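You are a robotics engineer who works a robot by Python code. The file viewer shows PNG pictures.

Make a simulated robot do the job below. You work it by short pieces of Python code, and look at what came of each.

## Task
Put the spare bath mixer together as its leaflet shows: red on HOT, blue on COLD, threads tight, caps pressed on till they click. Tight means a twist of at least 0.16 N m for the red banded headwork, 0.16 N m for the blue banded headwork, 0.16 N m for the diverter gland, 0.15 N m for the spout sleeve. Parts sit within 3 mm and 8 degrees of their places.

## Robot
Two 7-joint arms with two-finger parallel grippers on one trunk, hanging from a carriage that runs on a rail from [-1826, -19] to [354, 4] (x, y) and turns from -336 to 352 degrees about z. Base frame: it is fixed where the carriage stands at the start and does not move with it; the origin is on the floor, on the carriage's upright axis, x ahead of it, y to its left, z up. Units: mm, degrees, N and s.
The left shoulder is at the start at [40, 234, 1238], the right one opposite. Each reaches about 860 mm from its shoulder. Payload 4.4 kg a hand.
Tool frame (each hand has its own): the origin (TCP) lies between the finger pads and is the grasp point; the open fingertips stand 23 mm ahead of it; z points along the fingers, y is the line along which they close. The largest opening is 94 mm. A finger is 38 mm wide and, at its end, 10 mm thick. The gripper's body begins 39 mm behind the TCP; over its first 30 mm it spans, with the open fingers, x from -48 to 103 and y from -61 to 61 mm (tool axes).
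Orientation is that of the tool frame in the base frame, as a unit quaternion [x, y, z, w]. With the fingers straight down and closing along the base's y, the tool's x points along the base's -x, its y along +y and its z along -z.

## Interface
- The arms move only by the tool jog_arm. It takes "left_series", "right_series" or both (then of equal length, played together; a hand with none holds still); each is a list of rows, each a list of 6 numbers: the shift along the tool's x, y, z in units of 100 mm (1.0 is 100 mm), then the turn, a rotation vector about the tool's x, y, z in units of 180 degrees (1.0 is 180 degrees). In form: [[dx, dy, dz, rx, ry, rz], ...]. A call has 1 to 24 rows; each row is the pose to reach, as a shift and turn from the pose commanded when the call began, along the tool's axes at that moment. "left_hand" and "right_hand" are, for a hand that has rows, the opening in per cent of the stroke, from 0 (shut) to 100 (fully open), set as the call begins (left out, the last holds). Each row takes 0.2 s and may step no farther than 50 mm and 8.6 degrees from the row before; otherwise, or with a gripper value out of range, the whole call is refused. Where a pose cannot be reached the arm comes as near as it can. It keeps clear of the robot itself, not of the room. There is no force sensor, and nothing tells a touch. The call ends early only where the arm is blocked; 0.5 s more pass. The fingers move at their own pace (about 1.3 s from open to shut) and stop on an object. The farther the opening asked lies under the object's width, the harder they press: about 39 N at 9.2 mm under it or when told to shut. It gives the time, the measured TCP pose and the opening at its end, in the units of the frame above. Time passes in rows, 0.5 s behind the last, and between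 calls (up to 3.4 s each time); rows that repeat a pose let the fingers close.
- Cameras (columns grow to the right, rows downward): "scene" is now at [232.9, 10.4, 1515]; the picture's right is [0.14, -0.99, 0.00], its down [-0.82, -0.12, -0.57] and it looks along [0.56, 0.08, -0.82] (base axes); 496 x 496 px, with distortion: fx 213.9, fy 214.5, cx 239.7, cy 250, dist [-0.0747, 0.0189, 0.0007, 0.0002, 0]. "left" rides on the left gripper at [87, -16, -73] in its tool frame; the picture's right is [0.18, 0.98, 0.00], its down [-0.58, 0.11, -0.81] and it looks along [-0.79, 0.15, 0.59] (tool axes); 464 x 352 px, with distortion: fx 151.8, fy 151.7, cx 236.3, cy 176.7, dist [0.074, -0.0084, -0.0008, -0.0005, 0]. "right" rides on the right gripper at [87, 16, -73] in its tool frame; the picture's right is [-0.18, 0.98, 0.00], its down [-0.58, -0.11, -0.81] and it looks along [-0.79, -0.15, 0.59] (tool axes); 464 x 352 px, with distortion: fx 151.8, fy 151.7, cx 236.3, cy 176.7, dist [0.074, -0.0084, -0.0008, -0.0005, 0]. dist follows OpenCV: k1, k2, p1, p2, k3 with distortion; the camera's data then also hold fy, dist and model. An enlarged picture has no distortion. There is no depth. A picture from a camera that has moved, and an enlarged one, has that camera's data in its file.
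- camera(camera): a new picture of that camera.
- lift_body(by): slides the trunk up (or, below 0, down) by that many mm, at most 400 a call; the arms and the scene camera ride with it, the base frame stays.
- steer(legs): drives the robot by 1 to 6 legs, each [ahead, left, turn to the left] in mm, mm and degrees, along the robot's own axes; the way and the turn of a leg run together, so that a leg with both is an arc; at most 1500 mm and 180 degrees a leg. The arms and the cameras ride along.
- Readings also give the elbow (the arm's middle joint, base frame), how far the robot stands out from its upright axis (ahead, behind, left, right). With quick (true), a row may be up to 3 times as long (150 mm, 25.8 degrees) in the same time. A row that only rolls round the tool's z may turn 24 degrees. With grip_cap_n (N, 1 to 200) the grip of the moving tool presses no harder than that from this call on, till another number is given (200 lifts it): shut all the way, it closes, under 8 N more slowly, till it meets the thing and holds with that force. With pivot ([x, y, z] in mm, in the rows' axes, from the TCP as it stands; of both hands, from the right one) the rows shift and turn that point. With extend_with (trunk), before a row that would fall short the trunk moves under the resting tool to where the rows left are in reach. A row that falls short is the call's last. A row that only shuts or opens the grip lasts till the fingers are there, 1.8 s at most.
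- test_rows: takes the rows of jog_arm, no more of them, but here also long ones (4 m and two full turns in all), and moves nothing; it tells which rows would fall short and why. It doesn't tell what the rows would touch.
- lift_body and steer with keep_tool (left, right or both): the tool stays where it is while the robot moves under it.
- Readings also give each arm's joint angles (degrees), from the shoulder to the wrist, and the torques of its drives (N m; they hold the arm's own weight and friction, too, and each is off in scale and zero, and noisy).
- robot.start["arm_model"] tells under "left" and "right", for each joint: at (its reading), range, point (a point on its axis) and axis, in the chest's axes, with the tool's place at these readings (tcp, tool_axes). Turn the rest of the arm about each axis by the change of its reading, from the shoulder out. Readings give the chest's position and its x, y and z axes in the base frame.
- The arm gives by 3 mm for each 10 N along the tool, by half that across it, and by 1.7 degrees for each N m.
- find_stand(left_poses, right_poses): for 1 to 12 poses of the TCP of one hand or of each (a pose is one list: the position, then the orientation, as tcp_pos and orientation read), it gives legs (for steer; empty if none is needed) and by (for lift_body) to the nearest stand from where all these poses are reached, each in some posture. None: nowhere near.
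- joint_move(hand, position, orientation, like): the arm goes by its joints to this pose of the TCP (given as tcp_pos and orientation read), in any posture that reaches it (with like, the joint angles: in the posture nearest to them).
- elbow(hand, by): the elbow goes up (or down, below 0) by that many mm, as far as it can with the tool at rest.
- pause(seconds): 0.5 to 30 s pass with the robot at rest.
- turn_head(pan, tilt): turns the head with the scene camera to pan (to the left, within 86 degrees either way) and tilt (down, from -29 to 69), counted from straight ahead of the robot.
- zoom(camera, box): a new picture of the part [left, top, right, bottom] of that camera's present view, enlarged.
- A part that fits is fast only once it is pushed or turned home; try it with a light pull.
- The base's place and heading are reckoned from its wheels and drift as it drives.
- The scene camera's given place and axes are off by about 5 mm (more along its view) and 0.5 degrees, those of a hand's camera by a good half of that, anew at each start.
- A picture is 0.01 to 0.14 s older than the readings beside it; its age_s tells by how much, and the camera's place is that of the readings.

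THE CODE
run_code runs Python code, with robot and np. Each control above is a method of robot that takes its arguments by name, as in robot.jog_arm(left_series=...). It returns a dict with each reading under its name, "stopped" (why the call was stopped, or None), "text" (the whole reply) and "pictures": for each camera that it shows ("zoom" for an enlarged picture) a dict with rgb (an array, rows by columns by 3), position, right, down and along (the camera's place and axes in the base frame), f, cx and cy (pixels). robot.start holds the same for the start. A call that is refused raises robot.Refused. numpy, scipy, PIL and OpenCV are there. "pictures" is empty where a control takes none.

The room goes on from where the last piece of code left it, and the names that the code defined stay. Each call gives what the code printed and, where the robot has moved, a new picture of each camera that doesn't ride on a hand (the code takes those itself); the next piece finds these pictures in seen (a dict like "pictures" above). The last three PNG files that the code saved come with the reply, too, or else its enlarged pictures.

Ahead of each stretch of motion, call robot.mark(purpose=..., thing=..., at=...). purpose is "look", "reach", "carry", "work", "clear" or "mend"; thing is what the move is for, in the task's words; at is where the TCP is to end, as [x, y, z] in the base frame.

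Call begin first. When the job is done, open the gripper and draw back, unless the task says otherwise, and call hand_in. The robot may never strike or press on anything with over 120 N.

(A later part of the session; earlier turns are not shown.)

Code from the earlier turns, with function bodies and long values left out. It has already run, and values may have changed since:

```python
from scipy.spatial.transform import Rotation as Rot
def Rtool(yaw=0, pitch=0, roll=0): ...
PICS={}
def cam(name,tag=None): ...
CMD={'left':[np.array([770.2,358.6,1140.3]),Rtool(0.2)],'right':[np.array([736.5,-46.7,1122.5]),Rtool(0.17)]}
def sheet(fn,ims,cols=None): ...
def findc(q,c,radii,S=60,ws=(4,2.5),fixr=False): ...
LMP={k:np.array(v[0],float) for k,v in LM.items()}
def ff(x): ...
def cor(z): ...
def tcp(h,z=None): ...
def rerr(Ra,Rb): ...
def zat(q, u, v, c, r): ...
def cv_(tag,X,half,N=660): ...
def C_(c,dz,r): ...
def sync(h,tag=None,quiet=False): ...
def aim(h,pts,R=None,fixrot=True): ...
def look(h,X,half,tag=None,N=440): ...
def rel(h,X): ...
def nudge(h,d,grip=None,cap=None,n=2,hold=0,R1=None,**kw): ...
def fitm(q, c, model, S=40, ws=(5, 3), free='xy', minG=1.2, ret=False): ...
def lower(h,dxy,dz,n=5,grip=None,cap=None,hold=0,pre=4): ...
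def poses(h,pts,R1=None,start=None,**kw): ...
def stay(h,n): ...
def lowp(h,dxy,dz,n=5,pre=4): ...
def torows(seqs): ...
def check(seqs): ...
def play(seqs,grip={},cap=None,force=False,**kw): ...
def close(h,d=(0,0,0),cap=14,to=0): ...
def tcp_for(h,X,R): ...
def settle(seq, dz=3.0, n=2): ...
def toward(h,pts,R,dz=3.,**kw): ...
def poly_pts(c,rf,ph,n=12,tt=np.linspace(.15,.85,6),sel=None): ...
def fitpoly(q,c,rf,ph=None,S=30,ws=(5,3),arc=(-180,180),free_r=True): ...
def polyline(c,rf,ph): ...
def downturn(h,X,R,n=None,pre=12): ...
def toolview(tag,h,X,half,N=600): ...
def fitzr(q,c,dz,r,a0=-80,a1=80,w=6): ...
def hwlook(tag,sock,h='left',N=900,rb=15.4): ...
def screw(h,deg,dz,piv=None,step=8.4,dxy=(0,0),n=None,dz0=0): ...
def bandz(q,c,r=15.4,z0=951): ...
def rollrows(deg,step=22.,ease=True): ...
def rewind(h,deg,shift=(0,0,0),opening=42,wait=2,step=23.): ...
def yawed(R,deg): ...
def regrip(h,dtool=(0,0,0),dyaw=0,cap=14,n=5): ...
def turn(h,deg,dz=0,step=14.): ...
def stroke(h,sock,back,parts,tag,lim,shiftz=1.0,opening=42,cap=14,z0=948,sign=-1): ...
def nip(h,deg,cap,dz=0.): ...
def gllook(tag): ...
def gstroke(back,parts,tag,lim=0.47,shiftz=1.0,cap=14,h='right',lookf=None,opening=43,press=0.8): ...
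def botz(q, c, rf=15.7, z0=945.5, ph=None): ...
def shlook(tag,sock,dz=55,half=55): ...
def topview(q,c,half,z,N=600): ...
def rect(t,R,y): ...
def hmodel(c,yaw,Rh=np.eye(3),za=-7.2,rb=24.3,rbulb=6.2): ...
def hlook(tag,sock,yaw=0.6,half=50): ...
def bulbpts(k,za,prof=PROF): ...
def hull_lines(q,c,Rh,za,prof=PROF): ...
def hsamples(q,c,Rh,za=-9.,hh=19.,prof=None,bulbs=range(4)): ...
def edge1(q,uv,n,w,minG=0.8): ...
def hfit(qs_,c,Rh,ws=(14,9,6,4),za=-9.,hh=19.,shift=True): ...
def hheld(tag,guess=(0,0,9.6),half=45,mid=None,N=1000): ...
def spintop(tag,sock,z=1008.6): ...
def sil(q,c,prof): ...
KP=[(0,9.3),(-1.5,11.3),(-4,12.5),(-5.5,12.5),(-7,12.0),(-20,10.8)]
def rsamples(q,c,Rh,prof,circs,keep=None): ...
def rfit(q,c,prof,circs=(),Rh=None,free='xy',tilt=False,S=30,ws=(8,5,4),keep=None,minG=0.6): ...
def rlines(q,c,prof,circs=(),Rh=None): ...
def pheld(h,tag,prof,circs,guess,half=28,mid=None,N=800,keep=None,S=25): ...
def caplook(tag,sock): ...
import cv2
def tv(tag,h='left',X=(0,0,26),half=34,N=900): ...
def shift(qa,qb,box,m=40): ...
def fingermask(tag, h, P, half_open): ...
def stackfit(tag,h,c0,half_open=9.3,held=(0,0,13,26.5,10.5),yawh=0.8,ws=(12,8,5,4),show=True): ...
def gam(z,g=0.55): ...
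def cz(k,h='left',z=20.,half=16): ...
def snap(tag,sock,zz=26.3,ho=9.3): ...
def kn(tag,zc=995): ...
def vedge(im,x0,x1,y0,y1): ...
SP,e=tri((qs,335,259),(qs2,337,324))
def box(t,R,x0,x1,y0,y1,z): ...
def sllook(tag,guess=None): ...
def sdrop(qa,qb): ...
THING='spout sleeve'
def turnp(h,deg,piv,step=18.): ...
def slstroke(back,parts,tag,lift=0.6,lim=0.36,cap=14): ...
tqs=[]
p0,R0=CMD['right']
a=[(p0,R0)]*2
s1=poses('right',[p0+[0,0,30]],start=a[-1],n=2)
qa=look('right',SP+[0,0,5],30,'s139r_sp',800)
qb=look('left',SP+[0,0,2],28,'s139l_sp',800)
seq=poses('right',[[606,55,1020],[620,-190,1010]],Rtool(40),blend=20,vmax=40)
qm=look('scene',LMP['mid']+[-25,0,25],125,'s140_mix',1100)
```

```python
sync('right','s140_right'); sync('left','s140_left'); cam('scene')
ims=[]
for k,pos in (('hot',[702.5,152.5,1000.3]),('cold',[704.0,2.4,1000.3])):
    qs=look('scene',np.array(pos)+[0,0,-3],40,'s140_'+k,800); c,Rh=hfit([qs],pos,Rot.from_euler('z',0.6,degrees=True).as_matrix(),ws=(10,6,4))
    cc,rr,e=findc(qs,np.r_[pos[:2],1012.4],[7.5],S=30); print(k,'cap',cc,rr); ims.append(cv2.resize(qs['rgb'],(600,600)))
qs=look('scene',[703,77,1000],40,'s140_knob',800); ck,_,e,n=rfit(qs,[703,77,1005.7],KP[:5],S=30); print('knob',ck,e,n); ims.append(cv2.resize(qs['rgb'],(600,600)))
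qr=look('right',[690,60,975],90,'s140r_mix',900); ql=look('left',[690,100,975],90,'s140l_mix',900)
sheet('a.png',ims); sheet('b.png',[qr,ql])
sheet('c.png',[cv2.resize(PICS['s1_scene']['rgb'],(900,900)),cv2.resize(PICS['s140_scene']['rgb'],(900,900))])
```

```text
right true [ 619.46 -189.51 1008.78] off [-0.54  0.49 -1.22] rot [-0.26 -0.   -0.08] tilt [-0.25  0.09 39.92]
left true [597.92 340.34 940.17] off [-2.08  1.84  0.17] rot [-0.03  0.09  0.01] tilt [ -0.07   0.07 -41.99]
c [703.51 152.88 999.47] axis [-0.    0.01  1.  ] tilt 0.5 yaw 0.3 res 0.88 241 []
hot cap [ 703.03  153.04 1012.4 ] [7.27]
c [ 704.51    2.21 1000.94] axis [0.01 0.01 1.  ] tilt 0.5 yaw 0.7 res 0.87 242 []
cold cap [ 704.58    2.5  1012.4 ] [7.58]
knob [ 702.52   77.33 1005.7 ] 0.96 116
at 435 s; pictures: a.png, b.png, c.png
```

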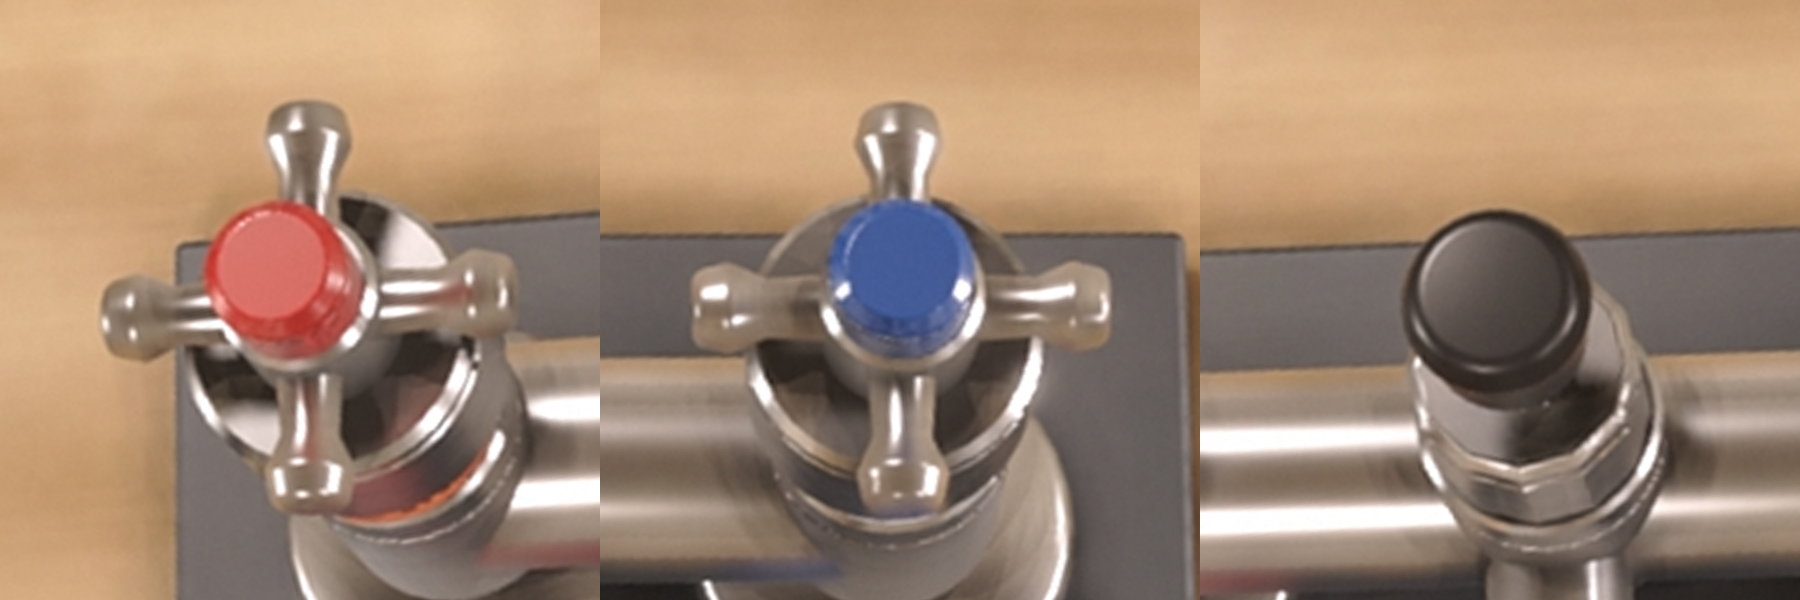

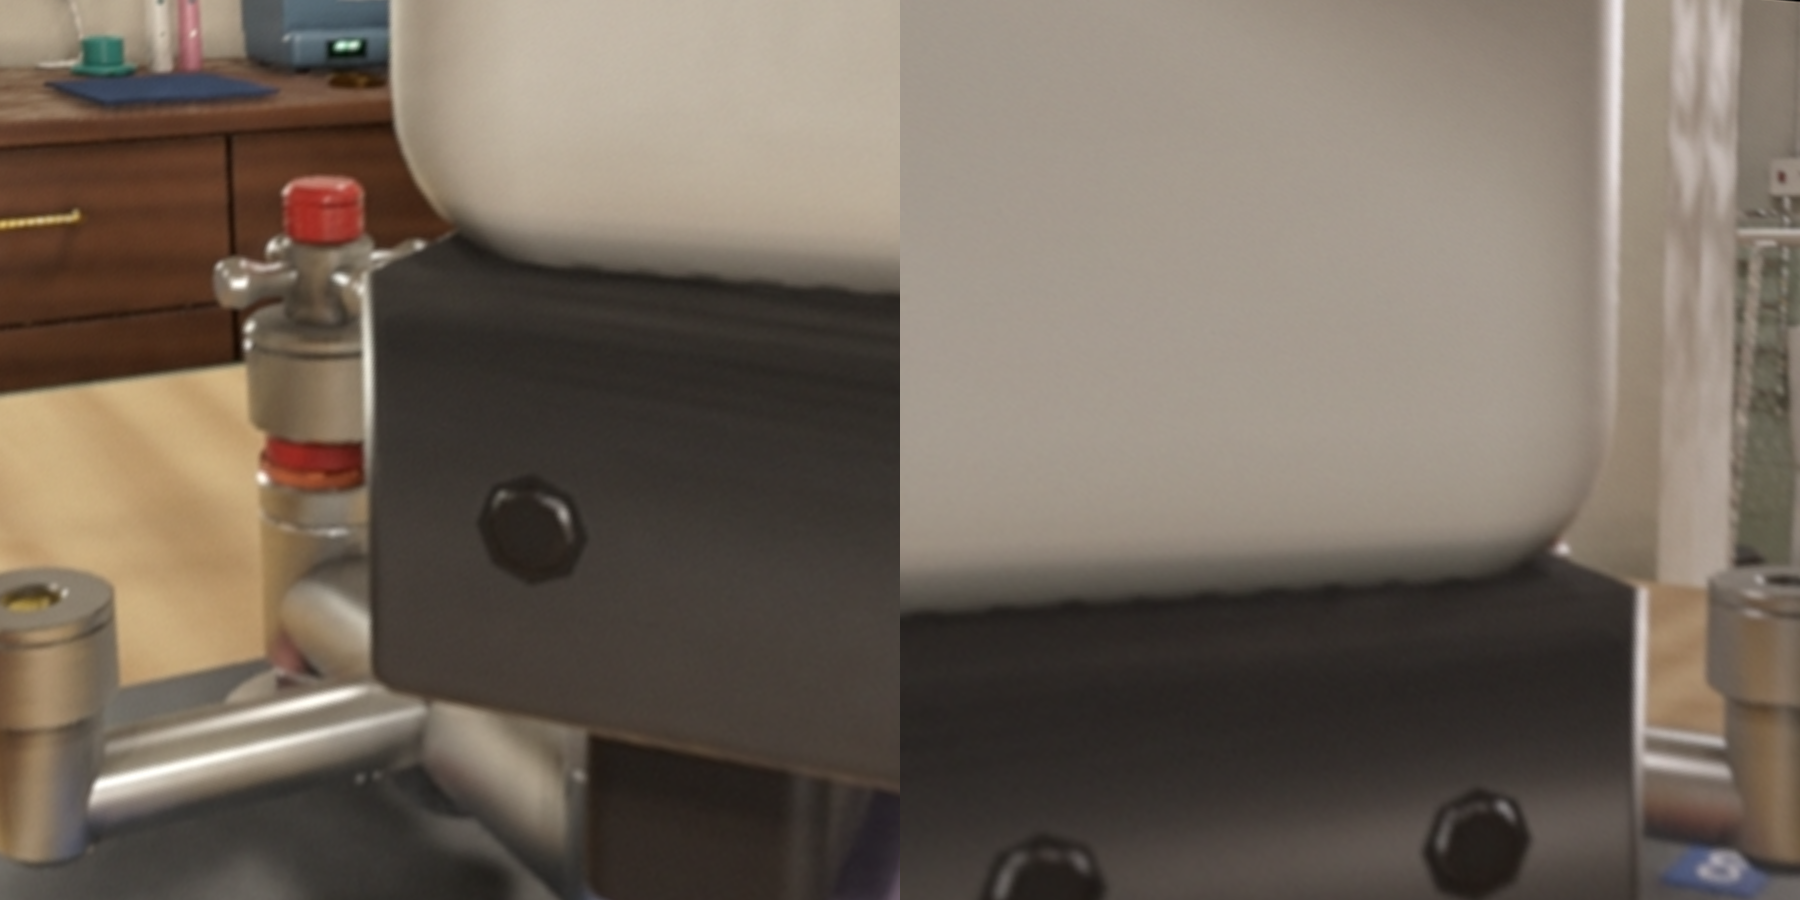

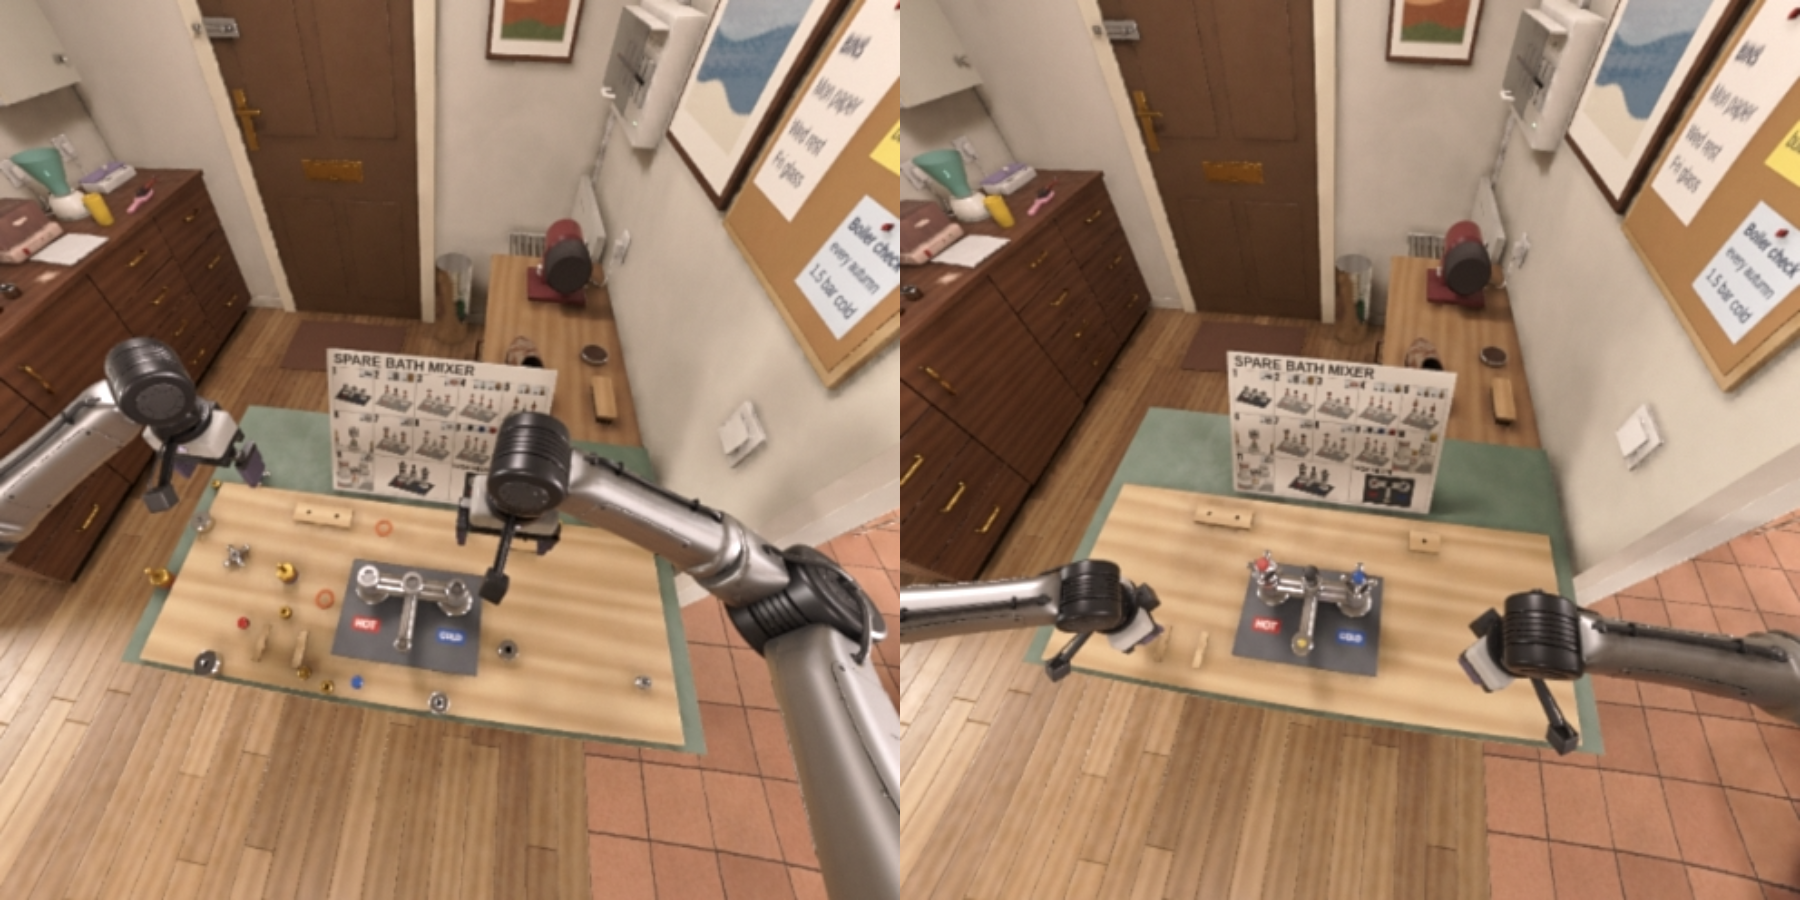

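Request:
hand_in()

```text
Handed in.
```

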